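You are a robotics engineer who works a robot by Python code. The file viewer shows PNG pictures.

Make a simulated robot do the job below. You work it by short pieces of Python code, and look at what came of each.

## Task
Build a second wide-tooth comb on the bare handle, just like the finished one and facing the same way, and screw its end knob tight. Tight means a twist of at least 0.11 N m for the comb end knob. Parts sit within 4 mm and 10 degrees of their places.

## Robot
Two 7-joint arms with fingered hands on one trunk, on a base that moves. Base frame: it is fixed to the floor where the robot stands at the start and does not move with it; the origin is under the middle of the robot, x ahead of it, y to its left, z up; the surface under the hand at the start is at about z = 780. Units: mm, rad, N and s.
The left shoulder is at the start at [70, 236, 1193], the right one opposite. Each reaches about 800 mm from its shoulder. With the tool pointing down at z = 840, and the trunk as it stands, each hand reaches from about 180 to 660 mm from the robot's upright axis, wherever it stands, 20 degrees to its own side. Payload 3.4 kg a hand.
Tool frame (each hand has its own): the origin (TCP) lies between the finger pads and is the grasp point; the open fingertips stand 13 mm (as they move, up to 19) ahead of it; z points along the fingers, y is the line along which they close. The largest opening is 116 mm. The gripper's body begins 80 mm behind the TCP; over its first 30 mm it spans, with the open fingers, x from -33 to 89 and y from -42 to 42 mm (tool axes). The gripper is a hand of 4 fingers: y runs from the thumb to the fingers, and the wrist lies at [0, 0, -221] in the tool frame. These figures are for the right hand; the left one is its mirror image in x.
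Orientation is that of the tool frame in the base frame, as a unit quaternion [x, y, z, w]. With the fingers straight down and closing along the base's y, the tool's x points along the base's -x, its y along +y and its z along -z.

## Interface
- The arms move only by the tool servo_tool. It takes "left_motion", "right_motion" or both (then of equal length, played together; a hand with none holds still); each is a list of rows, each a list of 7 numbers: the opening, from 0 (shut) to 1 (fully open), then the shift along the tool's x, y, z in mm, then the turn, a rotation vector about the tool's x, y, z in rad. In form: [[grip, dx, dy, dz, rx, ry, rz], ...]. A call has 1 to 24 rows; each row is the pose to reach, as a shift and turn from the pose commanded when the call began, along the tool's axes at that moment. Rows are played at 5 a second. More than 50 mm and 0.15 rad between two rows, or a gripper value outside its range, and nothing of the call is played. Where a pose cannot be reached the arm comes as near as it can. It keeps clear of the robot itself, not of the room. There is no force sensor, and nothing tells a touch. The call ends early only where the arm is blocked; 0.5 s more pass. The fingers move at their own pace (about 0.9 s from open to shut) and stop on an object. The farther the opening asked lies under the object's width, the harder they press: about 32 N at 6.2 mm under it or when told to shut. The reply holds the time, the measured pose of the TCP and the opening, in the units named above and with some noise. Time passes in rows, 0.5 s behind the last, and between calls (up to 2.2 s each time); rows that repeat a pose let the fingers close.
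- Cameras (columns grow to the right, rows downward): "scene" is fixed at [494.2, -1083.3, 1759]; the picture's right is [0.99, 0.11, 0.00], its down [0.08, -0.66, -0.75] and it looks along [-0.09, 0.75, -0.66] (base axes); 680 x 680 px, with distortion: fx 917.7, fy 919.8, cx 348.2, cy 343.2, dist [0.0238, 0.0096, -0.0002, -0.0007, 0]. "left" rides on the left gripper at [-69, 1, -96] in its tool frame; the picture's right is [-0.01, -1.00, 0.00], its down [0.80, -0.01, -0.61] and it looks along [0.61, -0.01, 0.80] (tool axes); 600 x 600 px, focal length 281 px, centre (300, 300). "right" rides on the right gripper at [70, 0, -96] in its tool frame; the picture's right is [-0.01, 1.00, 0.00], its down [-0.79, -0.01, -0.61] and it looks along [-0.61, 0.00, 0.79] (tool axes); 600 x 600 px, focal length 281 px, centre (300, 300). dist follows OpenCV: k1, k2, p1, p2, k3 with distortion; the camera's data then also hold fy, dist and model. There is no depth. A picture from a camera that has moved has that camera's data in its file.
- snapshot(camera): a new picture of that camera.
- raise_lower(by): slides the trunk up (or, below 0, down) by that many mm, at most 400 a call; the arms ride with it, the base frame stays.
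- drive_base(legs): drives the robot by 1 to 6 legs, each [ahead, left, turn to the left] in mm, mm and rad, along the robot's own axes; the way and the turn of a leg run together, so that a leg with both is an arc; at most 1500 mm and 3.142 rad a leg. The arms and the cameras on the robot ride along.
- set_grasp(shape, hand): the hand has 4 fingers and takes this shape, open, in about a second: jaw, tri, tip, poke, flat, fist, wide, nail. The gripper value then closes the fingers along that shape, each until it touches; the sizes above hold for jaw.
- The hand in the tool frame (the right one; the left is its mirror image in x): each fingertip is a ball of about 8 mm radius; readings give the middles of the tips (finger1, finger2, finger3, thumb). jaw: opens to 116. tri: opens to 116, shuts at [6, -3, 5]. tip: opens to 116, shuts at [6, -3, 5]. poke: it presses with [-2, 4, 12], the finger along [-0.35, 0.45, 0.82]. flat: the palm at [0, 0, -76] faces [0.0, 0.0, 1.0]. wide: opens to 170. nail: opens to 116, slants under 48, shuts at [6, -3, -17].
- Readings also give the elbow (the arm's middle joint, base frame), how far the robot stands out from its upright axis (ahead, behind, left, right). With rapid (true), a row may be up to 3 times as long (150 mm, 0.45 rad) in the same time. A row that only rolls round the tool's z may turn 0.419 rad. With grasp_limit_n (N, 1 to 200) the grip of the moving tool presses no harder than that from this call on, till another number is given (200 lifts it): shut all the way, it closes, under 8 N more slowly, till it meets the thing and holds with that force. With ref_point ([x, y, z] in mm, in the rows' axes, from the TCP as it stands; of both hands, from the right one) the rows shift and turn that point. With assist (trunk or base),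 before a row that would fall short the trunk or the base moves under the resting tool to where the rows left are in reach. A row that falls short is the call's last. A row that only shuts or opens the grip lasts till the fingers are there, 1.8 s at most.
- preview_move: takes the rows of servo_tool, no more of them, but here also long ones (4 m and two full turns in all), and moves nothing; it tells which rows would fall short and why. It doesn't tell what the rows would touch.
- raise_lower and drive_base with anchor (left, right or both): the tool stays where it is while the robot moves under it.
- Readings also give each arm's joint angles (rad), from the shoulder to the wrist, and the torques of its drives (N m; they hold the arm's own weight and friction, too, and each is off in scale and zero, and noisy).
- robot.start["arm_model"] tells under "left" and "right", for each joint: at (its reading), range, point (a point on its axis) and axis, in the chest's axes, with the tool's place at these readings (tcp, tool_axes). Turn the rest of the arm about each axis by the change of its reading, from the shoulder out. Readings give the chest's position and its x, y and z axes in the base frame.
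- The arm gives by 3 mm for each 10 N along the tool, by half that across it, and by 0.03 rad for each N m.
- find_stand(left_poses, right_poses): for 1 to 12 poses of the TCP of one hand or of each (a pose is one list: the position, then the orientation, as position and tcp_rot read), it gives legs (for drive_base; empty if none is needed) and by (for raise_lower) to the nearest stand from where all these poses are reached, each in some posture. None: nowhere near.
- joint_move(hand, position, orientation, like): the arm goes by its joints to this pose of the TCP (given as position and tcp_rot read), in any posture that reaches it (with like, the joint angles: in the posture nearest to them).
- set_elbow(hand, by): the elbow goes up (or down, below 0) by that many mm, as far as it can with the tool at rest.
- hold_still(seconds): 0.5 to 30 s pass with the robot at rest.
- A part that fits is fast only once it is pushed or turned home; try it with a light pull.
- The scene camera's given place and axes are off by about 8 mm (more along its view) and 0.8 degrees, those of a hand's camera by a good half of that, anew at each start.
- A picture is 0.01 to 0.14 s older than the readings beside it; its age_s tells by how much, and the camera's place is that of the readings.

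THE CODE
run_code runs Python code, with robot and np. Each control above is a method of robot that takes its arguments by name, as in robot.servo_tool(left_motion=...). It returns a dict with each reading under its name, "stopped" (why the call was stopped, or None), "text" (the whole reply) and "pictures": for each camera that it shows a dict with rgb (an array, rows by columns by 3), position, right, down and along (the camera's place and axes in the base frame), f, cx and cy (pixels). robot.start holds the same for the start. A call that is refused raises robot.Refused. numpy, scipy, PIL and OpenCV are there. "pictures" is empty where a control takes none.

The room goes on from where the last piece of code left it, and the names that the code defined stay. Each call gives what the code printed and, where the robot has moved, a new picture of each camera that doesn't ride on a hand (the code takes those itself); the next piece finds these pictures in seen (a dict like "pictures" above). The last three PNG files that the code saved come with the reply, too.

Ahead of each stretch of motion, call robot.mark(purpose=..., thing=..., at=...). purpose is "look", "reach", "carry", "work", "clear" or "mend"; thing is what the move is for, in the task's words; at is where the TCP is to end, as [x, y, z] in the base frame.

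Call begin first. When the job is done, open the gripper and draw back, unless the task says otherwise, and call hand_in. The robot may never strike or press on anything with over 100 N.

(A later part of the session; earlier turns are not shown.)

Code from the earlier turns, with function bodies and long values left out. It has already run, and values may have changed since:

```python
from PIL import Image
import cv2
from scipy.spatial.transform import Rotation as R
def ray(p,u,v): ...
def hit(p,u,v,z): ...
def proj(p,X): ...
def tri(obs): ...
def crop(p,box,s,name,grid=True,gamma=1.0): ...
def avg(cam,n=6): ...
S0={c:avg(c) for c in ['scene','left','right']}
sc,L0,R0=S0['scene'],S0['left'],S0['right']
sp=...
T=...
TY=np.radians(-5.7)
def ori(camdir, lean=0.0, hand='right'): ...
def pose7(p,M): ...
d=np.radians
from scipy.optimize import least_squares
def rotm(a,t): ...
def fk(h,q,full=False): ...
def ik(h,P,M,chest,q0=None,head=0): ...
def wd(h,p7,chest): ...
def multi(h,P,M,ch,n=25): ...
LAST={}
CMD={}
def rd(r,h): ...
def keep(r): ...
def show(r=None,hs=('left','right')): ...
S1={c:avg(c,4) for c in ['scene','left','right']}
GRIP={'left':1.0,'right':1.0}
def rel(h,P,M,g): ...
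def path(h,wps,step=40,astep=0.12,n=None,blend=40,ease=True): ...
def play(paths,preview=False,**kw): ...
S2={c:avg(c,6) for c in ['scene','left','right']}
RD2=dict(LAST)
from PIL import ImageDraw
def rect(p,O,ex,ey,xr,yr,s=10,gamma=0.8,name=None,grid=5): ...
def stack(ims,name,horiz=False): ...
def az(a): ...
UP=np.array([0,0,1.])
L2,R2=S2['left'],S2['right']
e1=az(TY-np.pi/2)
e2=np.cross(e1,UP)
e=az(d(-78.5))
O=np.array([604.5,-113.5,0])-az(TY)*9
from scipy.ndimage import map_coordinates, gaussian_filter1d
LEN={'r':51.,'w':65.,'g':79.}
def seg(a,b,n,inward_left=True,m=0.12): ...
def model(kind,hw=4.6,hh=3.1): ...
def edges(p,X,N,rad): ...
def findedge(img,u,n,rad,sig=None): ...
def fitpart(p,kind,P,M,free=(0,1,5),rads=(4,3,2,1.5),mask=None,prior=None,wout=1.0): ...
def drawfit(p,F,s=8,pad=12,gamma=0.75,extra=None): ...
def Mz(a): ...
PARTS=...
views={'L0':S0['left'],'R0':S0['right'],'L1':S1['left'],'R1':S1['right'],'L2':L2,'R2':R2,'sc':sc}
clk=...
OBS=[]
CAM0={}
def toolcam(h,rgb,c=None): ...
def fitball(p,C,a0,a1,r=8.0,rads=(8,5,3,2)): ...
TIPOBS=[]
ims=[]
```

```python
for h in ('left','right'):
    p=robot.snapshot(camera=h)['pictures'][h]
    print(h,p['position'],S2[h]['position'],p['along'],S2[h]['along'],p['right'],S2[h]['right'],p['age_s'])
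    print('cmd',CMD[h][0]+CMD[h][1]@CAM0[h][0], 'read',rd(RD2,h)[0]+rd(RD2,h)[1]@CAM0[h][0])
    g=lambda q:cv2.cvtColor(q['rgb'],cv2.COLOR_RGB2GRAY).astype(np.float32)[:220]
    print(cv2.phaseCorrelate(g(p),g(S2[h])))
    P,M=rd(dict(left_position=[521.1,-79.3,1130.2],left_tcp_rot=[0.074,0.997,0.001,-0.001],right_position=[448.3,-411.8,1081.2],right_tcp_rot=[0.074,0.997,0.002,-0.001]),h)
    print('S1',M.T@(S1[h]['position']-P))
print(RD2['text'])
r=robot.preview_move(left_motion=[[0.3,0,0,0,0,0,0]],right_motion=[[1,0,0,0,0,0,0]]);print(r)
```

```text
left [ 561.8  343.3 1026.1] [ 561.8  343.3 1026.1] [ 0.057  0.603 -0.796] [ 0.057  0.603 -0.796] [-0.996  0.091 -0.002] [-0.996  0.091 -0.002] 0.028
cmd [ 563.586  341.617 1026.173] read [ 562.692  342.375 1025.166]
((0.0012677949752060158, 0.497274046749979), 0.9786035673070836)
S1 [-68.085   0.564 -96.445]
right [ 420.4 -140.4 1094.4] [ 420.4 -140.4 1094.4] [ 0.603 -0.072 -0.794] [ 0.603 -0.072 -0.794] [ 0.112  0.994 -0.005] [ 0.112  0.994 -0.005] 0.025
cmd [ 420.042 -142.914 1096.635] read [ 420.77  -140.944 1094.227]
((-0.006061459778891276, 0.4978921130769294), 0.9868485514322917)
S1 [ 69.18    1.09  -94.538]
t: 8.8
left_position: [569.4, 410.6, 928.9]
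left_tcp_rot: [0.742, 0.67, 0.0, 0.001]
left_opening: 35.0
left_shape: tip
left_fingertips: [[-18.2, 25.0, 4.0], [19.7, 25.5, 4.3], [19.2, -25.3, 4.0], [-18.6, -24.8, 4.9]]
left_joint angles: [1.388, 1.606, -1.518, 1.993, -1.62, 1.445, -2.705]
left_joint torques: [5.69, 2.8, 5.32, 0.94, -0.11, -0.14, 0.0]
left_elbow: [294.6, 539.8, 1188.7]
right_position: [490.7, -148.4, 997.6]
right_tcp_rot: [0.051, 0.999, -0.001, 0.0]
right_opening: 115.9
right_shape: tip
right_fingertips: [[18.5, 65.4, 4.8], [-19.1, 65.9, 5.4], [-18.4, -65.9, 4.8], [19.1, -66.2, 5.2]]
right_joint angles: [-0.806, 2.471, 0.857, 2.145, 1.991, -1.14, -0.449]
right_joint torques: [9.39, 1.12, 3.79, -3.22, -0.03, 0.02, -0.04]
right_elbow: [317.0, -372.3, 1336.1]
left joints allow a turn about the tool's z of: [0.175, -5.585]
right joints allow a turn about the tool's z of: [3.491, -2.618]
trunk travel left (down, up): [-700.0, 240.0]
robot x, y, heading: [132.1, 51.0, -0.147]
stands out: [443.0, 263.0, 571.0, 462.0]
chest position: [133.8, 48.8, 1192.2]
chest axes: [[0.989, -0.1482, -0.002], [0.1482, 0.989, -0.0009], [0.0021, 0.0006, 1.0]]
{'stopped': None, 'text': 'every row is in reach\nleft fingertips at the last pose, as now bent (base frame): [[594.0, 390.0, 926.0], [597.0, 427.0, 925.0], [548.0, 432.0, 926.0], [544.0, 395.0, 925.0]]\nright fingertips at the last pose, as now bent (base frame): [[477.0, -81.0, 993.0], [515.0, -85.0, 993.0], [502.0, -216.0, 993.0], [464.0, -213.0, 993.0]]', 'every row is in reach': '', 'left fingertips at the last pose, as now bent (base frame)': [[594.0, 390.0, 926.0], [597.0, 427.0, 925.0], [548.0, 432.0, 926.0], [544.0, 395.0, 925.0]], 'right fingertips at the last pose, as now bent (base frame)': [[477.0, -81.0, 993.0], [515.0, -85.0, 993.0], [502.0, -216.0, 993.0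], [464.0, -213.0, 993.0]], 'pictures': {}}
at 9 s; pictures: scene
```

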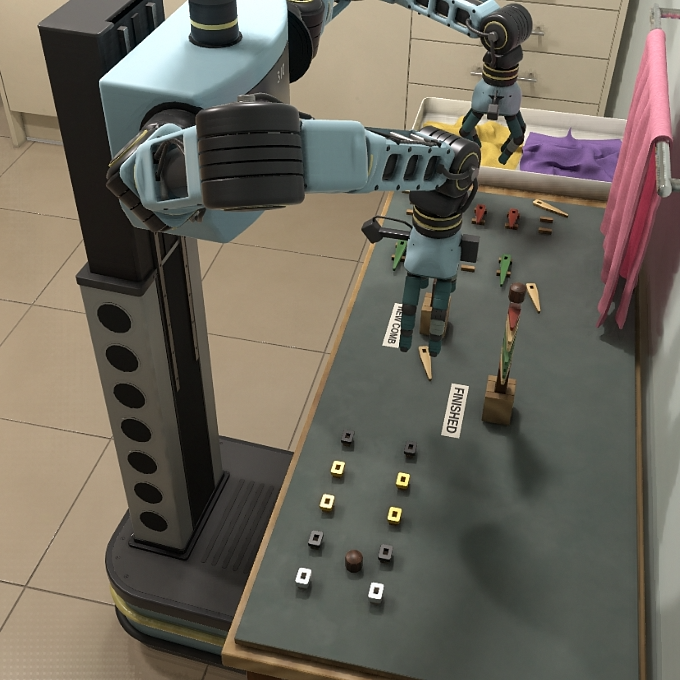

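```python
RD1=dict(left_position=[521.1,-79.3,1130.2],left_tcp_rot=[0.074,0.997,0.001,-0.001],right_position=[448.3,-411.8,1081.2],right_tcp_rot=[0.074,0.997,0.002,-0.001])
VIEW={'L0':('left',S0['left'],robot.start),'R0':('right',S0['right'],robot.start),'L1':('left',S1['left'],RD1),'R1':('right',S1['right'],RD1),'L2':('left',L2,RD2),'R2':('right',R2,RD2)}
def axes(p): 
    U,_,V=np.linalg.svd(np.stack([p['right'],p['down'],p['along']],1));return U@V
for h in ('left','right'):
    vs=[v for v in VIEW.values() if v[0]==h]
    CAM0[h]=(np.mean([rd(r_,h)[1].T@(p['position']-rd(r_,h)[0]) for _,p,r_ in vs],0),R.from_matrix([rd(r_,h)[1].T@axes(p) for _,p,r_ in vs]).mean().as_matrix())
def toolpose(v,mode):
    h,p,r_=v;P,M=rd(r_,h);Mc=axes(p)@CAM0[h][1].T;Pc=p['position']-Mc@CAM0[h][0]
    return {'tcp':(P,M),'cam':(Pc,Mc),'hyb':(P,Mc),'hyb2':(Pc,M)}[mode]
def mk(t,Q,rgb=None,f=281.4): return dict(rgb=rgb,position=t,right=Q[:,0],down=Q[:,1],along=Q[:,2],f=f,cx=299.5,cy=299.5)
def ba(mode,sv=0.0,verbose=False,OBS=OBS,VIEW=VIEW):
    keys=sorted({o[1] for o in OBS});vn=list(VIEW);TP={v:toolpose(VIEW[v],mode) for v in vn}
    P0=np.array([PARTS[k][1] for k in keys],float)
    def unpack(x):
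        C={h:(CAM0[h][0]+x[i:i+3],CAM0[h][1]@R.from_rotvec(x[i+3:i+6]/300).as_matrix()) for h,i in (('left',0),('right',6))}
        Q=axes(sc)@R.from_rotvec(x[15:18]/300).as_matrix();s=dict(sc,position=sc['position']+x[12:15],right=Q[:,0],down=Q[:,1],along=Q[:,2],cx=sc['cx'],cy=sc['cy'])
        dv=x[18:18+6*len(vn)].reshape(-1,6);cams={'sc':s}
        for v,e in zip(vn,dv):
            h=VIEW[v][0];P,M=TP[v];P=P+e[:3]*sv;M=R.from_rotvec(e[3:]*sv/300).as_matrix()@M;cams[v]=mk(P+M@C[h][0],M@C[h][1],VIEW[v][1]['rgb'])
        return C,cams,dict(zip(keys,P0+x[18+6*len(vn):].reshape(-1,3))),dv
    def f(x):
        C,cams,X,dv=unpack(x);r_=[]
        for v,k,uv in OBS: r_+=list((proj(cams[v],X[k])[0]-uv)/(0.6 if k[0]=='k' else 0.25))
        for h,Cc,uv in TIPOBS: r_+=list((proj(mk(*C[h]),Cc)[0]-uv)/1.5)
        for grp in (['k1','k2','k3','k4'],['y1','y2','y3','y4'],['w1','w2'],['gB','rC','rD','gF','gG'],['wA','wE','wH','wI']):
            z=np.array([X[k][2] for k in grp if k in X]);r_+=list((z-z.mean())/0.1)
        return np.r_[r_,x[:3]/4,x[3:6]/2.5,x[6:9]/4,x[9:12]/2.5,x[12:15]/10,x[15:18]/5,dv.ravel()]
    s=least_squares(f,np.zeros(18+6*len(vn)+3*len(keys)),loss='soft_l1',f_scale=2)
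    C,cams,X,dv=unpack(s.x);print(mode,sv,'cost',round(s.cost,1),s.x[:18].round(2))
    if verbose:
        sd=np.sqrt(np.diag(np.linalg.inv(s.jac.T@s.jac)));print('sd',sd[:18].round(2));print(dv*sv)
        for k in keys: print(k,X[k].round(1))
        print('tips',[(proj(mk(*C[h]),Cc)[0]-uv).round(1).tolist() for h,Cc,uv in TIPOBS])
    return C,cams,X
for mode in ('tcp','cam','hyb','hyb2'): ba(mode)
CAM,cams,X=ba('hyb',0.4,True)
```

```text
tcp 0.0 cost 53.8 [ 3.    0.65  4.98  0.73  0.71 -0.12  1.82  2.   -0.44 -0.87 -0.78 -0.03  9.2  -1.34  4.19 -0.71 -2.08 -6.15]
cam 0.0 cost 69.1 [ 2.57  0.59  5.15 -0.66  1.19 -0.68  0.75  1.44 -0.22  0.33  0.53 -0.24  7.08  0.87 -5.93  0.66 -1.76 -6.73]
hyb 0.0 cost 61.3 [ 2.75  0.76  5.19  0.14  1.08 -0.    1.71  2.   -0.8  -0.34 -1.02 -0.11  8.24 -0.33  3.36 -0.74 -1.99 -5.97]
hyb2 0.0 cost 67.5 [ 2.88  0.54  4.95  0.03  0.94 -0.79  0.97  1.27  0.14 -0.36  0.84 -0.26  8.68 -0.4  -4.64  0.63 -1.98 -6.89]
hyb 0.4 cost 22.8 [ 2.59  0.38  5.31 -0.63  0.29  0.    0.78  1.8  -0.85  1.35 -0.42  0.7   4.01  0.25 -0.73 -0.13 -1.18 -5.94]
sd [0.34 0.3  0.29 0.61 0.47 0.38 0.42 0.33 0.36 0.79 0.42 0.46 2.72 1.33 3.52 0.54 0.55 0.59]
[[ 0.345  0.17  -0.453  0.242 -0.204 -0.021]
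 [ 0.09  -0.219  0.322 -0.021 -0.139  0.021]
 [-0.126 -0.068  0.321 -0.156  0.238 -0.006]
 [-0.119  0.006 -0.607 -0.184  0.084  0.032]
 [ 0.039 -0.059  0.031 -0.008  0.028 -0.004]
 [-0.218  0.169  0.265  0.12   0.096  0.08 ]]
gB [504.7 419.8 804.4]
gF [428.9 276.9 804.4]
gG [614.  258.2 804.4]
k1 [ 393.6 -202.8  804.6]
k2 [ 376.3 -382.3  804.6]
k3 [ 483.  -211.3  804.6]
k4 [ 466.1 -391.2  804.6]
rC [566.5 413.7 804.4]
rD [628.1 408.  804.4]
w1 [ 370.6 -442.1  808. ]
w2 [ 460.4 -450.7  808. ]
wA [423.  471.4 796.7]
wE [678.1 459.9 796.7]
wH [658.9 190.8 796.7]
wI [488.2   1.3 796.7]
y1 [ 387.7 -262.6  805. ]
y2 [ 382.  -322.5  805. ]
y3 [ 477.4 -271.2  805. ]
y4 [ 471.8 -331.1  805. ]
tips [[-0.1, -0.7], [0.4, -0.2], [0.4, -0.4], [-0.1, -0.4], [0.3, -1.1], [0.7, -0.5], [0.4, -0.5], [-0.1, -0.4], [0.6, 2.0], [0.8, 2.7], [-1.2, 2.2], [-1.4, 0.1], [0.3, 1.9], [-0.6, -0.0], [0.3, -0.2], [0.1, -0.7], [-0.2, 1.2], [-0.2, 0.1], [0.6, -0.2], [0.3, -0.9]]
at 9 s; pictures: none, as the robot has not moved
```

```python
LEN.update(r=50.,w=64.,g=78.)
for k in X: PARTS[k]=(PARTS[k][0],X[k].copy(),PARTS[k][2])
PARTS['wA']=('w',X['wA'],-6.);PARTS['wE']=('w',X['wE'],-35.5);PARTS['wH']=('w',X['wH'],-80.);PARTS['wI']=('w',X['wI'],-78.)
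print('knob',tri([(cams['sc'],353.3,557),(cams['R0'],298,199),(cams['R1'],298.5,139.5),(cams['L0'],569,128)]))
print('post top',tri([(cams['sc'],445,210.5),(cams['L0'],34,11)]))
print('handle top',tri([(cams['sc'],438.5,279.5),(cams['L0'],143,38)]))
print('fin knob top',tri([(cams['sc'],517,287),(cams['R0'],582,430),(cams['R2'],378,468)]))
TY=d(-95.5)+np.pi/2
ROOT=TY+np.pi/2
def tcp_for(h,pinch,M,tipz=4.5):
    return np.array(pinch,float)-M@np.array([19. if h=='right' else -19.,0,tipz])
def look(h,n=4):
    p=avg(h,n);P,M=rd(LAST,h);Mc=axes(p)@CAM0[h][1].T
    q=mk(P+Mc@CAM[h][0],Mc@CAM[h][1],p['rgb']);q['tool']=(P,Mc);q['raw']=p;q['rd']={k:v for k,v in LAST.items() if k.startswith(h)};q['h']=h
    return q
MRs=ori(ROOT,0,'right')
tgt=tcp_for('right',X['w2']+[0,0,35],MRs)
robot.mark(purpose='reach',thing='white spacer',at=[float(v) for v in tcp_for('right',X['w2']-[0,0,4.5],MRs)])
pr=path('right',[([470,-400,940],ori(ROOT+0.35),0.4),(tgt,MRs,28/116)],blend=60)
play({'right':pr},preview=True)
play({'right':pr});show()
V=look('right');crop(V,(0,0,600,600),2,'a.png')
```

```text
knob (array([ 427.818, -407.842,  807.812]), [array([-0. ,  0.5]), array([0.5, 0.2]), array([0. , 1.3]), array([-0.7,  1.4])])
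post top (array([ 500.019,   72.879, 1010.958]), [array([ 0., -0.]), array([0., 0.])])
handle top (array([500.825,  70.249, 885.54 ]), [array([ 0.3, -0. ]), array([0.3, 0.8])])
fin knob top (array([ 602.327, -113.374, 1023.289]), [array([-0.1,  0.1]), array([-0.3, -0.2]), array([0.6, 0.8])])
every row is in reach
right fingertips at the last pose, as now bent (base frame): [[526.0, -456.0, 842.0], [522.0, -494.0, 842.0], [391.0, -481.0, 841.0], [394.0, -444.0, 841.0]]
right t 13.0 at [ 458.6 -471.3  846.1] err [ 0.  -1.7 -1.4] rot [-0.003  0.003 -0.   ] open 28.2
t 13.0 stopped None
  left [570.5, 408.9, 929.3] [0.742, 0.67, 0.001, 0.0] open 35.0 tips [[-18.2, 25.0, 4.0], [19.7, 25.5, 4.3], [19.2, -25.3, 4.0], [-18.6, -24.8, 4.9]]
     q [1.384, 1.606, -1.52, 1.991, -1.621, 1.442, -2.704] tq [5.99, 1.96, 5.03, 0.8, -0.07, -0.1, -0.03] elbow [295.2, 542.3, 1190.5]
  right [458.6, -471.3, 846.1] [0.74, 0.672, -0.002, 0.0] open 28.2 tips [[19.0, 22.6, 3.9], [-19.2, 21.5, 4.5], [-19.1, -21.8, 4.4], [18.3, -22.6, 4.2]]
     q [-0.782, 1.817, 0.25, 1.726, 1.676, -1.011, 0.201] tq [7.39, 6.73, 4.14, -0.83, -0.06, -0.02, -0.04] elbow [195.3, -468.5, 1228.3]
at 13 s; pictures: scene, a.png
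```

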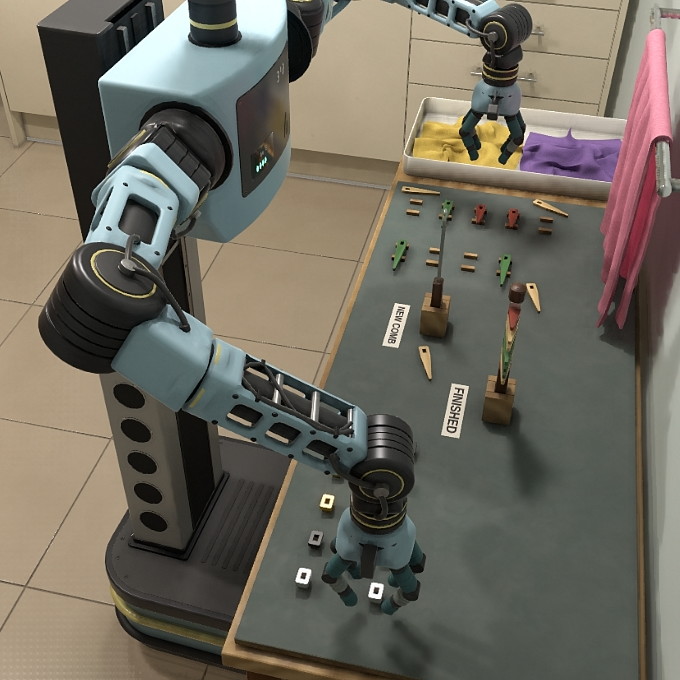

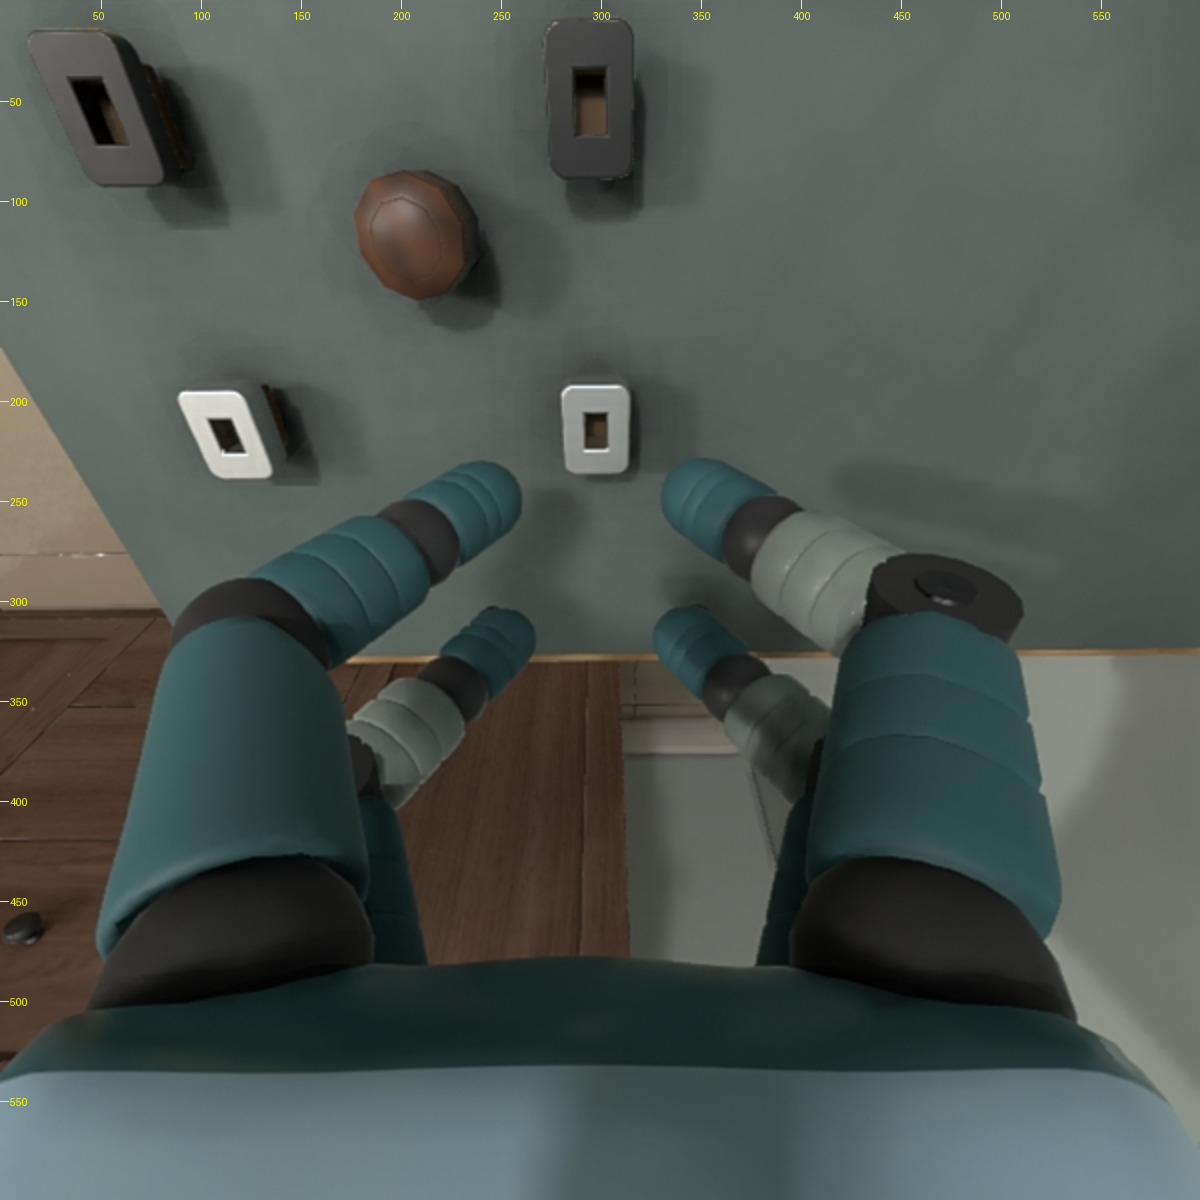

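```python
def addview(name,V,keys,rads=(4,3,2,1.5),draw=True,masks={}):
    VIEW[name]=(V['h'],V['raw'],V['rd']);ims=[]
    for k in keys:
        kind,P,yaw=PARTS[k];F=fitpart(V,kind,P,Mz(d(yaw)),rads=rads,mask=masks.get(k));OBS.append((name,k,F['uv']))
        print(k,(F['P']-P).round(2),'yaw %.1f rms %.2f'%(F['yaw'],F['rms']));ims.append(drawfit(V,F,5))
    return ims
ims=addview('R3',V,['w2','w1','k4','k2']);stack(ims,'a.png',True)
pt=toolcam('right',V['rgb'])
for C in np.array(LAST['right_fingertips']):
    u=proj(pt,C)[0];F=fitball(pt,C,*((-35,100) if u[0]<300 else (80,215)));TIPOBS.append(('right',C,F['uv']))
CAM,cams,X=ba('hyb',0.4,True)
post=np.array([500,72.5,1011.])
print(robot.preview_move(right_motion=[rel('right',np.array(p,float),MRs,.1) for p in [[459,-470,808],[459,-440,900],[470,-200,1050],[498,54,1040],[498,54,940]]])['text'])
```

```text
w2 [ 0.63 -0.5   0.  ] yaw -95.8 rms 0.42
w1 [-0.35 -0.52  0.  ] yaw -95.4 rms 0.40
k4 [0.57 0.52 0.  ] yaw -98.1 rms 0.72
k2 [-0.67  0.14  0.  ] yaw -94.5 rms 0.46
hyb 0.4 cost 31.3 [ 2.58  0.52  5.15 -0.44  0.6  -0.03  0.82  1.8  -0.9   0.85 -0.37  0.58  5.    1.11 -1.09 -0.14 -1.34 -6.03]
sd [0.33 0.28 0.29 0.52 0.41 0.34 0.35 0.29 0.31 0.56 0.38 0.36 2.5  1.12 3.42 0.53 0.53 0.54]
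[[ 0.365  0.121 -0.366  0.222 -0.199 -0.033]
 [ 0.15  -0.202  0.395 -0.074 -0.175  0.081]
 [-0.135 -0.042  0.466 -0.141  0.262 -0.   ]
 [-0.099  0.032 -0.387 -0.119  0.085  0.07 ]
 [ 0.032 -0.146  0.03  -0.044  0.033  0.024]
 [-0.222  0.061  0.438  0.008  0.179  0.163]
 [-0.074  0.171 -0.616 -0.072 -0.105 -0.173]]
gB [504.6 419.4 804.8]
gF [429.  276.3 804.8]
gG [613.9 257.8 804.8]
k1 [ 394.1 -203.1  805.5]
k2 [ 376.7 -382.4  805.5]
k3 [ 483.3 -211.4  805.5]
k4 [ 466.6 -390.9  805.5]
rC [566.4 413.4 804.8]
rD [627.9 407.7 804.8]
w1 [ 371.2 -442.1  808.9]
w2 [ 461.  -450.7  808.9]
wA [423.1 470.9 797.2]
wE [677.8 459.2 797.2]
wH [658.9 190.4 797.2]
wI [488.5   1.  797.2]
y1 [ 388.2 -262.8  805.6]
y2 [ 382.5 -322.6  805.7]
y3 [ 477.9 -271.4  805.7]
y4 [ 472.3 -331.2  805.7]
tips [[0.2, -0.7], [0.5, -0.3], [0.2, -0.4], [-0.4, -0.3], [0.6, -1.1], [0.8, -0.5], [0.2, -0.5], [-0.4, -0.3], [0.7, 2.0], [0.9, 2.6], [-1.3, 2.2], [-1.4, 0.1], [0.2, 1.5], [-0.7, -0.5], [0.3, -0.7], [0.1, -1.2], [-0.3, 0.8], [-0.4, -0.3], [0.6, -0.7], [0.3, -1.5], [3.5, 0.4], [0.1, 1.3], [0.7, 1.4], [-2.2, 1.7]]
right hand would fall short: row 4, 5 (row 4: joint 1, 2 at its end (1 is at the shoulder); short by 127.0 mm and 0.0 rad; another posture of the arm reaches the last pose; with assist the robot looks for a place from which the rows are in reach)
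right fingertips at the last pose, as now bent (base frame): [[521.0, 72.0, 933.0], [518.0, 34.0, 933.0], [474.0, 38.0, 933.0], [478.0, 76.0, 933.0]]
at 13 s; pictures: scene, a.png
```

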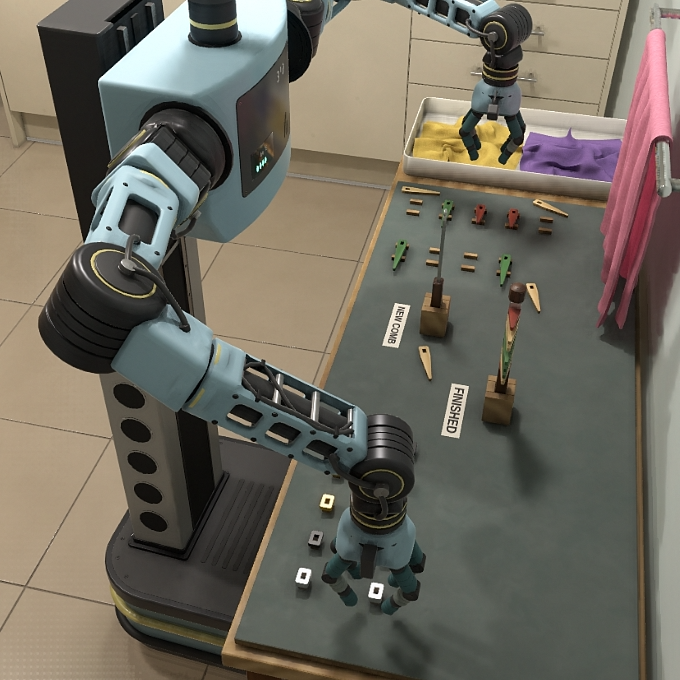

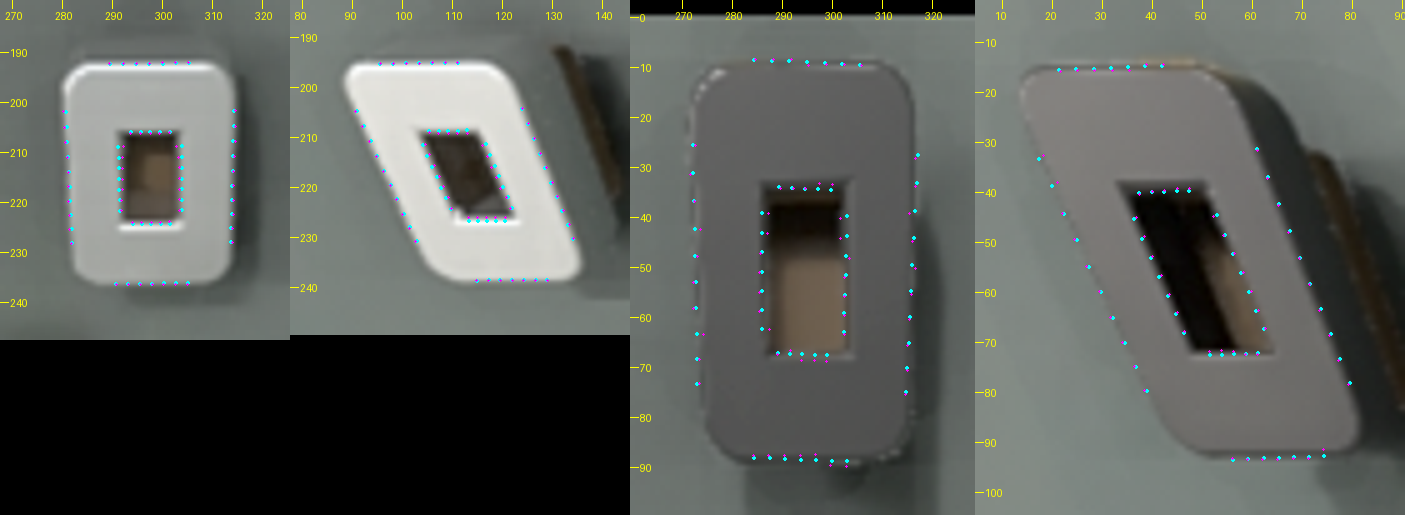

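```python
CH=np.array([133.,48.,1193.]);HD=-0.148;RZ=rotm([0,0,1],HD)
qnow=np.array(LAST['right_joint angles'])
print(RZ@fk('right',qnow)[0]+CH)
qa,e=ik('right',[459,-470,900],MRs,CH,qnow,HD);print(qa,e)
for tg,q0 in [([465,-330,1040],[0.6,1.1,-0.6,2.0,1.4,-1.6,0.5]),([470,-200,1050],[0.9,0.7,-0.8,2.0,1.4,-1.7,0.9]),([460,-400,1000],[0.4,1.3,-0.5,2.0,1.4,-1.5,0.3])]:
    qb,e=ik('right',tg,MRs,CH,np.array(q0),HD);print(tg,qb,e)
    for t in np.linspace(0,1,7):
        P,M,pts=fk('right',qa+t*(qb-qa),True);print('   ',(RZ@P+CH).round(0),(RZ@M[:,2]).round(2),(RZ@pts[3]+CH).round(0))
```

```text
[ 457.112 -467.886  846.731]
[-0.575  1.672  0.29   1.772  1.601 -1.274  0.187] 0.0006233581982245209
[465, -330, 1040] [ 0.827  1.264 -0.522  2.105  1.558 -1.957  0.675] 0.0003117619427581464
    [ 459. -470.  900.] [-0.  0. -1.] [ 167. -468. 1209.]
    [ 453. -453.  919.] [-0.01  0.04 -1.  ] [ 156. -468. 1198.]
    [ 452. -431.  938.] [-0.01  0.07 -1.  ] [ 152. -468. 1182.]
    [ 454. -404.  958.] [-0.02  0.1  -1.  ] [ 157. -467. 1167.]
    [ 458. -377.  982.] [-0.02  0.1  -1.  ] [ 170. -465. 1154.]
    [ 463. -352. 1009.] [-0.02  0.07 -1.  ] [ 190. -463. 1147.]
    [ 465. -330. 1040.] [ 0.  0. -1.] [ 214. -460. 1147.]
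[470, -200, 1050] [ 1.254  0.964 -0.958  2.196  1.632 -1.957  1.137] 0.00046986173353691314
    [ 459. -470.  900.] [-0.  0. -1.] [ 167. -468. 1209.]
    [ 450. -437.  909.] [-0.   0.1 -1. ] [ 151. -468. 1184.]
    [ 455. -387.  922.] [-0.01  0.2  -0.98] [ 155. -465. 1155.]
    [ 466. -330.  944.] [-0.03  0.26 -0.97] [ 177. -461. 1130.]
    [ 475. -274.  976.] [-0.05  0.26 -0.97] [ 215. -453. 1119.]
    [ 476. -229. 1012.] [-0.05  0.17 -0.98] [ 260. -442. 1127.]
    [ 470. -200. 1050.] [ 0.  0. -1.] [ 304. -428. 1155.]
[460, -400, 1000] [ 0.517  1.47  -0.385  1.998  1.549 -1.729  0.418] 0.00013640687514035636
    [ 459. -470.  900.] [-0.  0. -1.] [ 167. -468. 1209.]
    [ 456. -463.  917.] [-0.    0.01 -1.  ] [ 160. -468. 1205.]
    [ 455. -453.  933.] [-0.01  0.02 -1.  ] [ 155. -468. 1199.]
    [ 455. -441.  948.] [-0.01  0.02 -1.  ] [ 153. -468. 1192.]
    [ 456. -427.  964.] [-0.01  0.03 -1.  ] [ 154. -468. 1185.]
    [ 458. -414.  982.] [-0.    0.02 -1.  ] [ 159. -468. 1179.]
    [ 460. -400. 1000.] [ 0.  0. -1.] [ 167. -468. 1174.]
at 13 s; pictures: none, as the robot has not moved
```

```python
for k in X: PARTS[k]=(PARTS[k][0],X[k].copy(),PARTS[k][2])
def tocmd(h,V,P,M):
    """commanded pose that brings the tool from where picture V saw it to (P,M)"""
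    Pv,Mv=V['tool'];return CMD[h][0]+(P-Pv), M@Mv.T@CMD[h][1]
def line(h,P,M,g,n,g0=None):
    P0,M0=CMD[h];g0=GRIP[h] if g0 is None else g0;rv=R.from_matrix(M0.T@M).as_rotvec();out=[]
    w=np.ones(n)
    if n>=3: w[-1]=0.4;w[0]=0.8
    for t in np.cumsum(w)/w.sum(): out.append((P0+t*(P-P0),M0@R.from_rotvec(t*rv).as_matrix(),g0+t*(g-g0)))
    return out
def intool(V):
    return mk(*CAM[V['h']],V['rgb'])
V=look('right');F=fitpart(V,'s',PARTS['w2'][1],Mz(d(-95.5)));print(F['P'],F['yaw'])
Pc,Mc=tocmd('right',V,tcp_for('right',F['P']-[0,0,4.5],MRs,4.2),MRs)
rows=line('right',Pc,Mc,26/116,4);rows+=[(Pc,Mc,26/116),(Pc,Mc,10/116)]
play({'right':rows},grasp_limit_n=12);show(hs=['right'])
Vg=look('right');crop(Vg,(200,170,400,370),6,'a.png')
```

```text
[ 461.064 -451.106  808.875] -95.7976980552389
right t 15.5 at [ 459.3 -468.   807.9] err [ 0.1  0.3 -2.1] rot [-0.002  0.    -0.002] open 13.1
t 15.5 stopped None
  right [459.3, -468.0, 807.9] [0.741, 0.672, 0.0, 0.001] open 13.1 tips [[18.7, 13.4, 4.0], [-19.2, 5.5, 1.3], [-18.9, -6.1, 0.9], [18.8, -13.1, 4.3]]
     q [-0.972, 1.899, 0.295, 1.672, 1.721, -0.859, 0.202] tq [7.26, 5.81, 3.96, -1.32, -0.04, 0.08, -0.07] elbow [220.0, -464.1, 1226.0]
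at 16 s; pictures: scene, a.png
```

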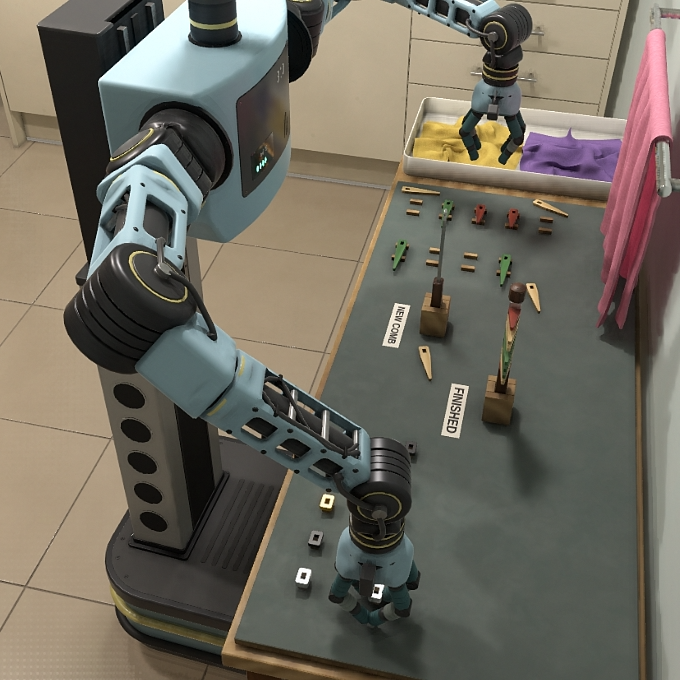

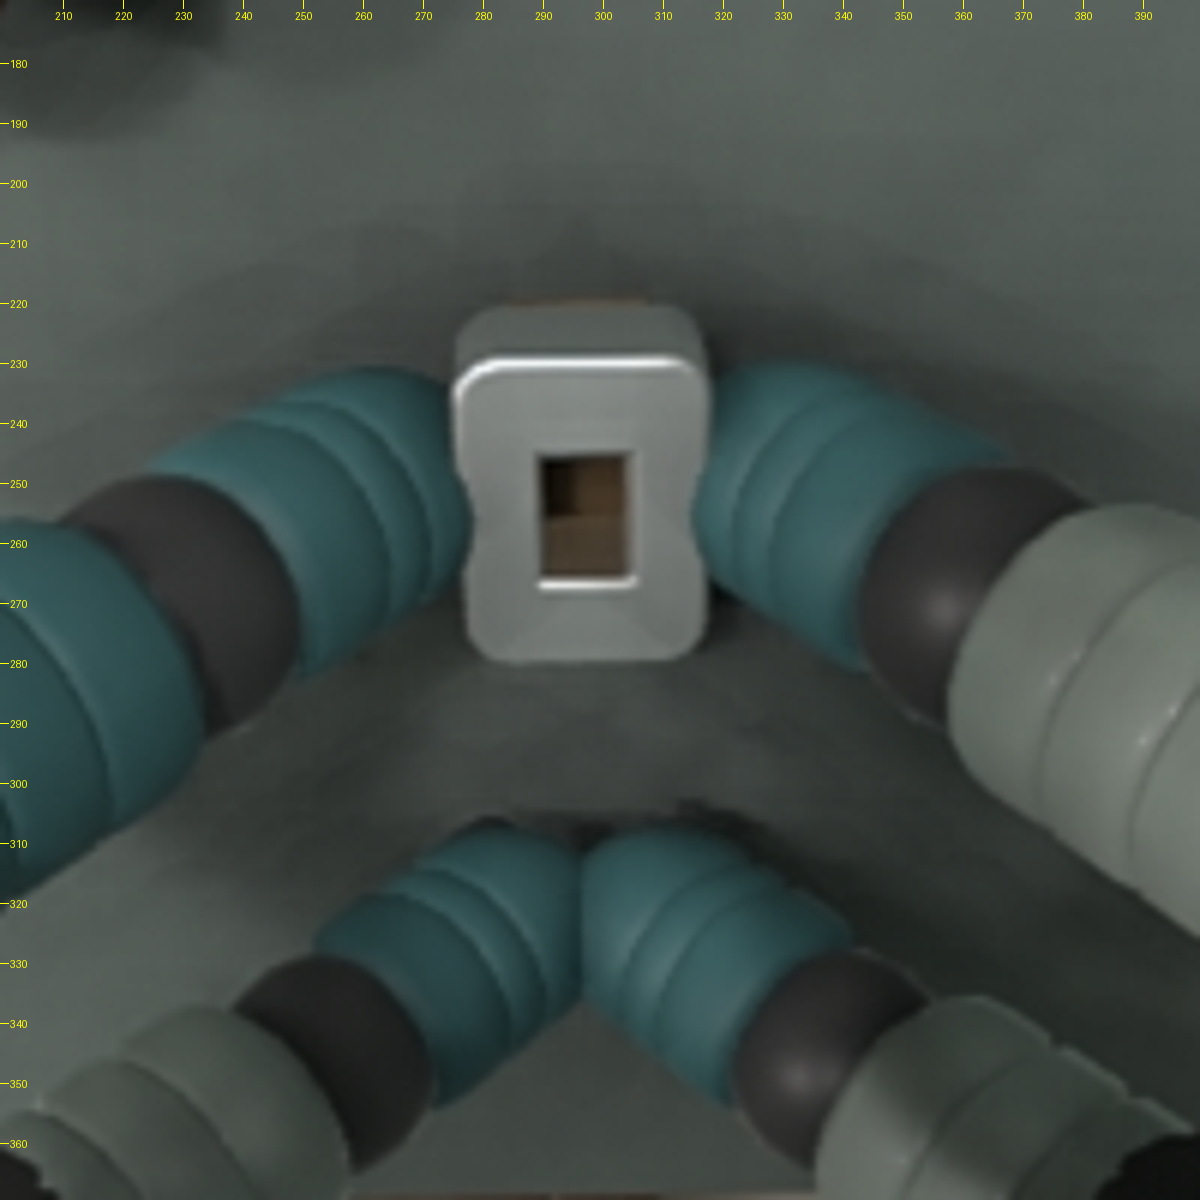

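```python
TIPD=az(ROOT+np.pi)
pre=tcp_for('right',post+TIPD*22+[0,0,20],MRs)
robot.mark(purpose='carry',thing='white spacer',at=[float(v) for v in tcp_for('right',[post[0],post[1],940],MRs)])
P0,M0=CMD['right']
play({'right':[(P0+[0,0,z],M0,GRIP['right']) for z in (8,30,65,90)]})
r=keep(robot.joint_move(hand='right',position=[470,-230,1045],orientation=list(map(float,R.from_matrix(MRs).as_quat())),like=[1.15,1.0,-0.95,2.18,1.6,-1.85,1.0]))
show(hs=['right']);CMD['right']=rd(r,'right')
pr=path('right',[(pre,MRs,GRIP['right'])])
play({'right':pr},preview=True)
print(robot.preview_move(right_motion=[rel('right',np.array(p,float),MRs,GRIP['right']) for p in [pre,[498,54,1030],[498,54,940]]])['text'])
```

```text
right t 16.9 at [ 460.3 -467.   897.7] err [ 1.1  1.3 -2.3] rot [-0.002 -0.002 -0.002] open 12.9
t 20.6 stopped None
  right [469.6, -229.6, 1046.0] [0.743, 0.67, -0.001, -0.002] open 12.1 tips [[18.7, 13.0, 3.5], [-19.2, 5.5, 1.3], [-18.9, -6.1, 0.9], [18.8, -13.1, 4.3]]
     q [1.22, 1.066, -0.935, 2.203, 1.628, -1.932, 1.045] tq [7.75, 1.34, 4.09, -0.67, -0.06, 0.23, -0.04] elbow [278.7, -440.9, 1158.6]
every row is in reach
right fingertips at the last pose, as now bent (base frame): [[509.0, 49.0, 1030.0], [499.0, 12.0, 1033.0], [487.0, 13.0, 1033.0], [483.0, 52.0, 1030.0]]
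every row is in reach
right fingertips at the last pose, as now bent (base frame): [[511.0, 71.0, 935.0], [501.0, 34.0, 938.0], [489.0, 35.0, 938.0], [486.0, 74.0, 935.0]]
at 21 s; pictures: scene
```

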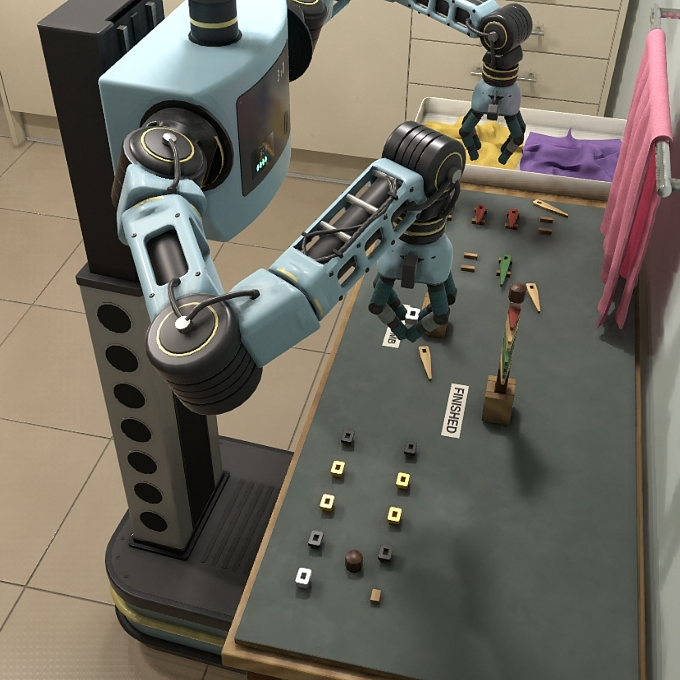

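```python
play({'right':pr});show(hs=['right'])
V=look('right',6);crop(V,(0,0,600,600),2,'a.png');crop(V,(240,110,360,300),7,'b.png')
print(proj(V,[post,[500.5,71,886]]))
Sp=avg('scene',6);crop(Sp,(390,130,500,345),6,'c.png',gamma=.8)
```

```text
right t 22.9 at [ 492.5   31.4 1032.5] err [-3.6 -0.3 -3. ] rot [-0.001 -0.001  0.003] open 12.1
t 22.9 stopped None
  right [492.5, 31.4, 1032.5] [0.739, 0.673, 0.0, 0.001] open 12.1 tips [[18.7, 13.0, 3.5], [-19.2, 5.5, 1.3], [-18.9, -6.1, 0.9], [18.8, -13.1, 4.3]]
     q [1.599, 0.211, -1.419, 1.824, 1.634, -1.717, 1.562] tq [9.98, 0.42, 5.46, -0.12, -0.08, 0.22, -0.02] elbow [430.1, -266.0, 1210.7]
[[304.21  177.4  ]
 [302.355 135.936]]
at 23 s; pictures: scene, a.png, b.png, c.png
```

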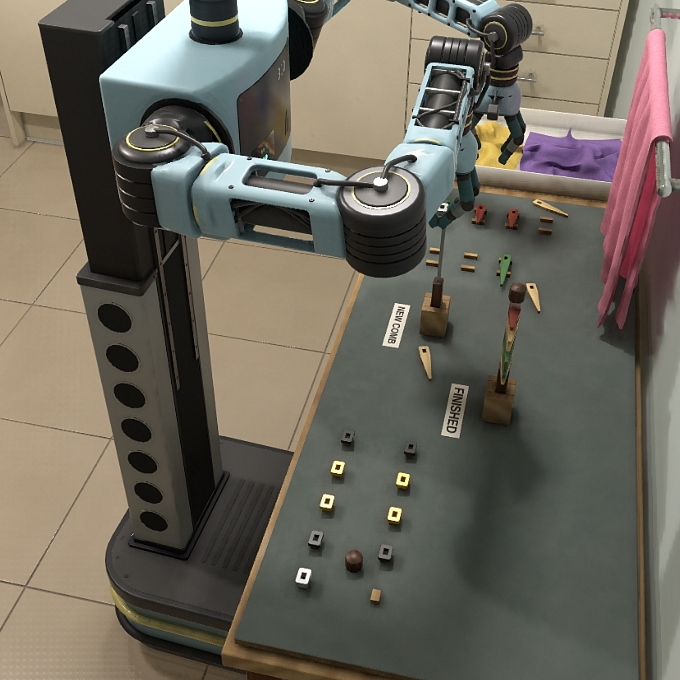

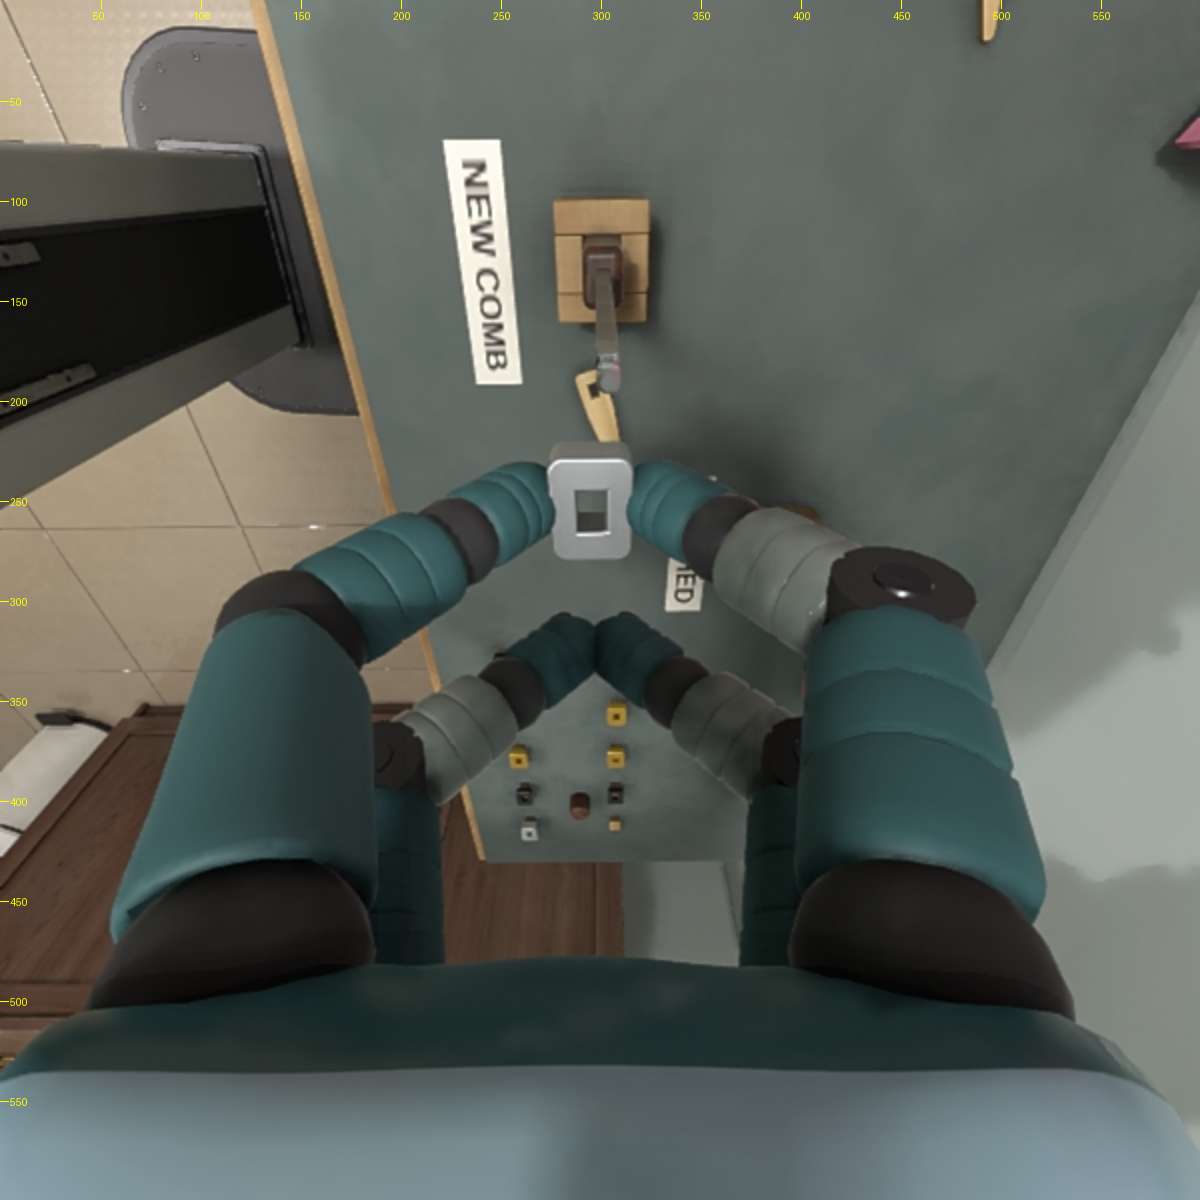

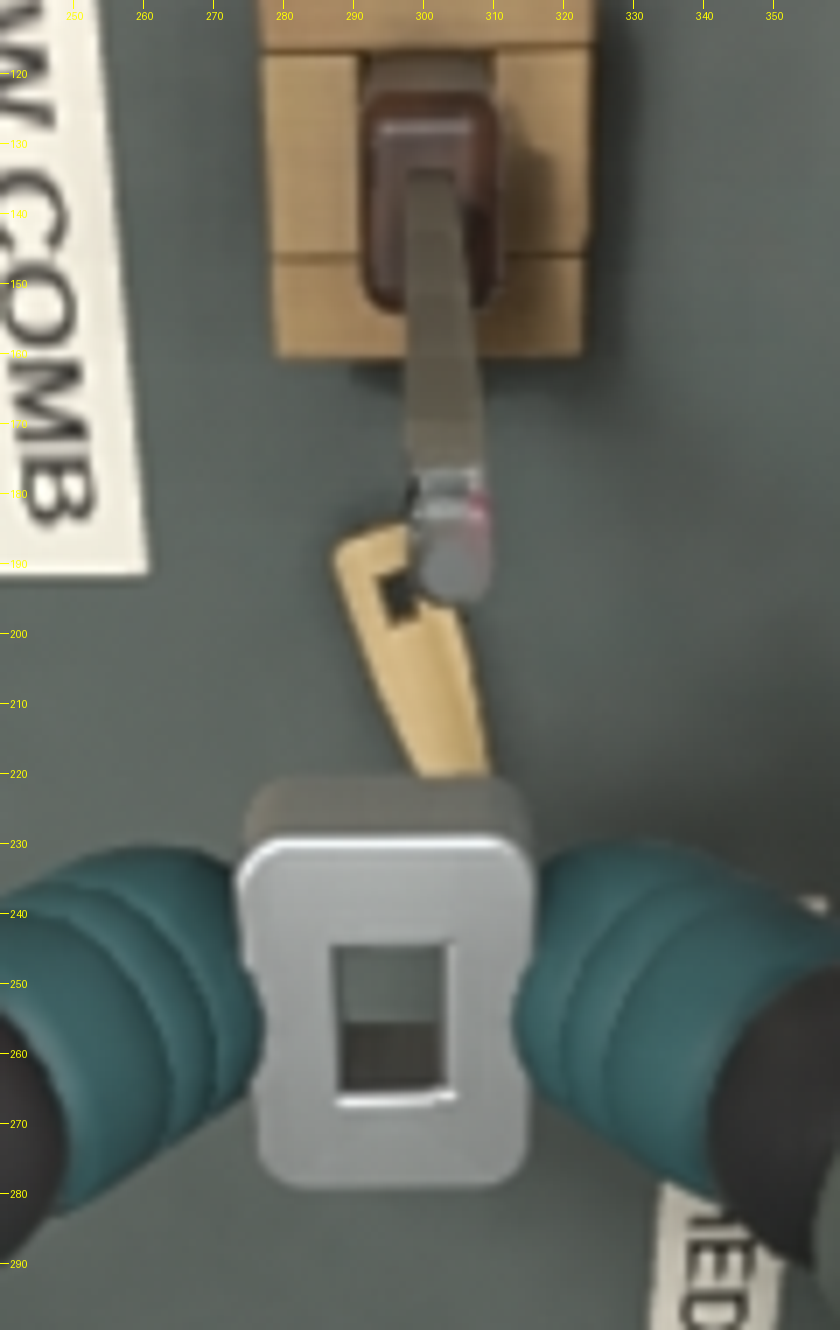

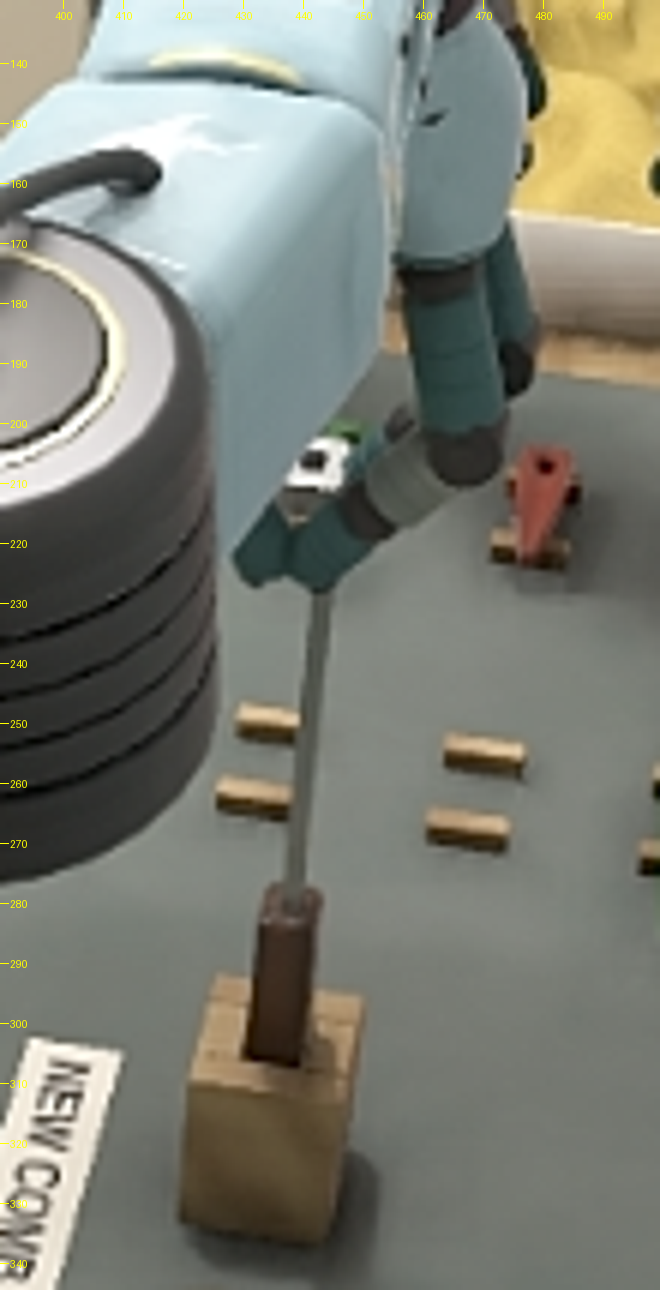

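```python
V4=V
ims=[crop(V,(285,165,325,205),14,None,gamma=.8),crop(L0,(22,0,72,40),14,None,gamma=.8),crop(sc,(430,200,460,240),14,None,gamma=.8)]
stack(ims,'a.png',True)
ims=[crop(V,(280,110,325,165),12,None,gamma=.7),crop(L0,(125,20,180,65),12,None,gamma=.7),crop(S1['left'],(160,170,205,215),12,None,gamma=.7)]
stack(ims,'b.png',True)
print(tri([(cams['sc'],445,210.5),(cams['L0'],33.7,10.7),(V,304.3,190.5)]))
print(tri([(cams['sc'],445,210.5),(V,304.3,190.5)]))
print(tri([(cams['L0'],33.7,10.7),(V,304.3,190.5)]))
F=fitpart(V,'w',PARTS['wI'][1],Mz(d(-78)),mask=lambda m:(m[:,0]<25));print(F['P'],PARTS['wI'][1])
```

```text
(array([ 499.81 ,   69.08 , 1014.684]), [array([-0.2, -0.7]), array([ 2.7, -0.2]), array([ 0.4, -1.5])])
(array([ 499.901,   68.346, 1014.028]), [array([-0.2, -0. ]), array([ 0.8, -0.1])])
(array([ 499.526,   69.151, 1016.734]), [array([-0.1, -0.3]), array([-0.3, -0. ])])
[487.751   1.393 797.233] [488.477   1.018 797.233]
at 23 s; pictures: a.png, b.png
```

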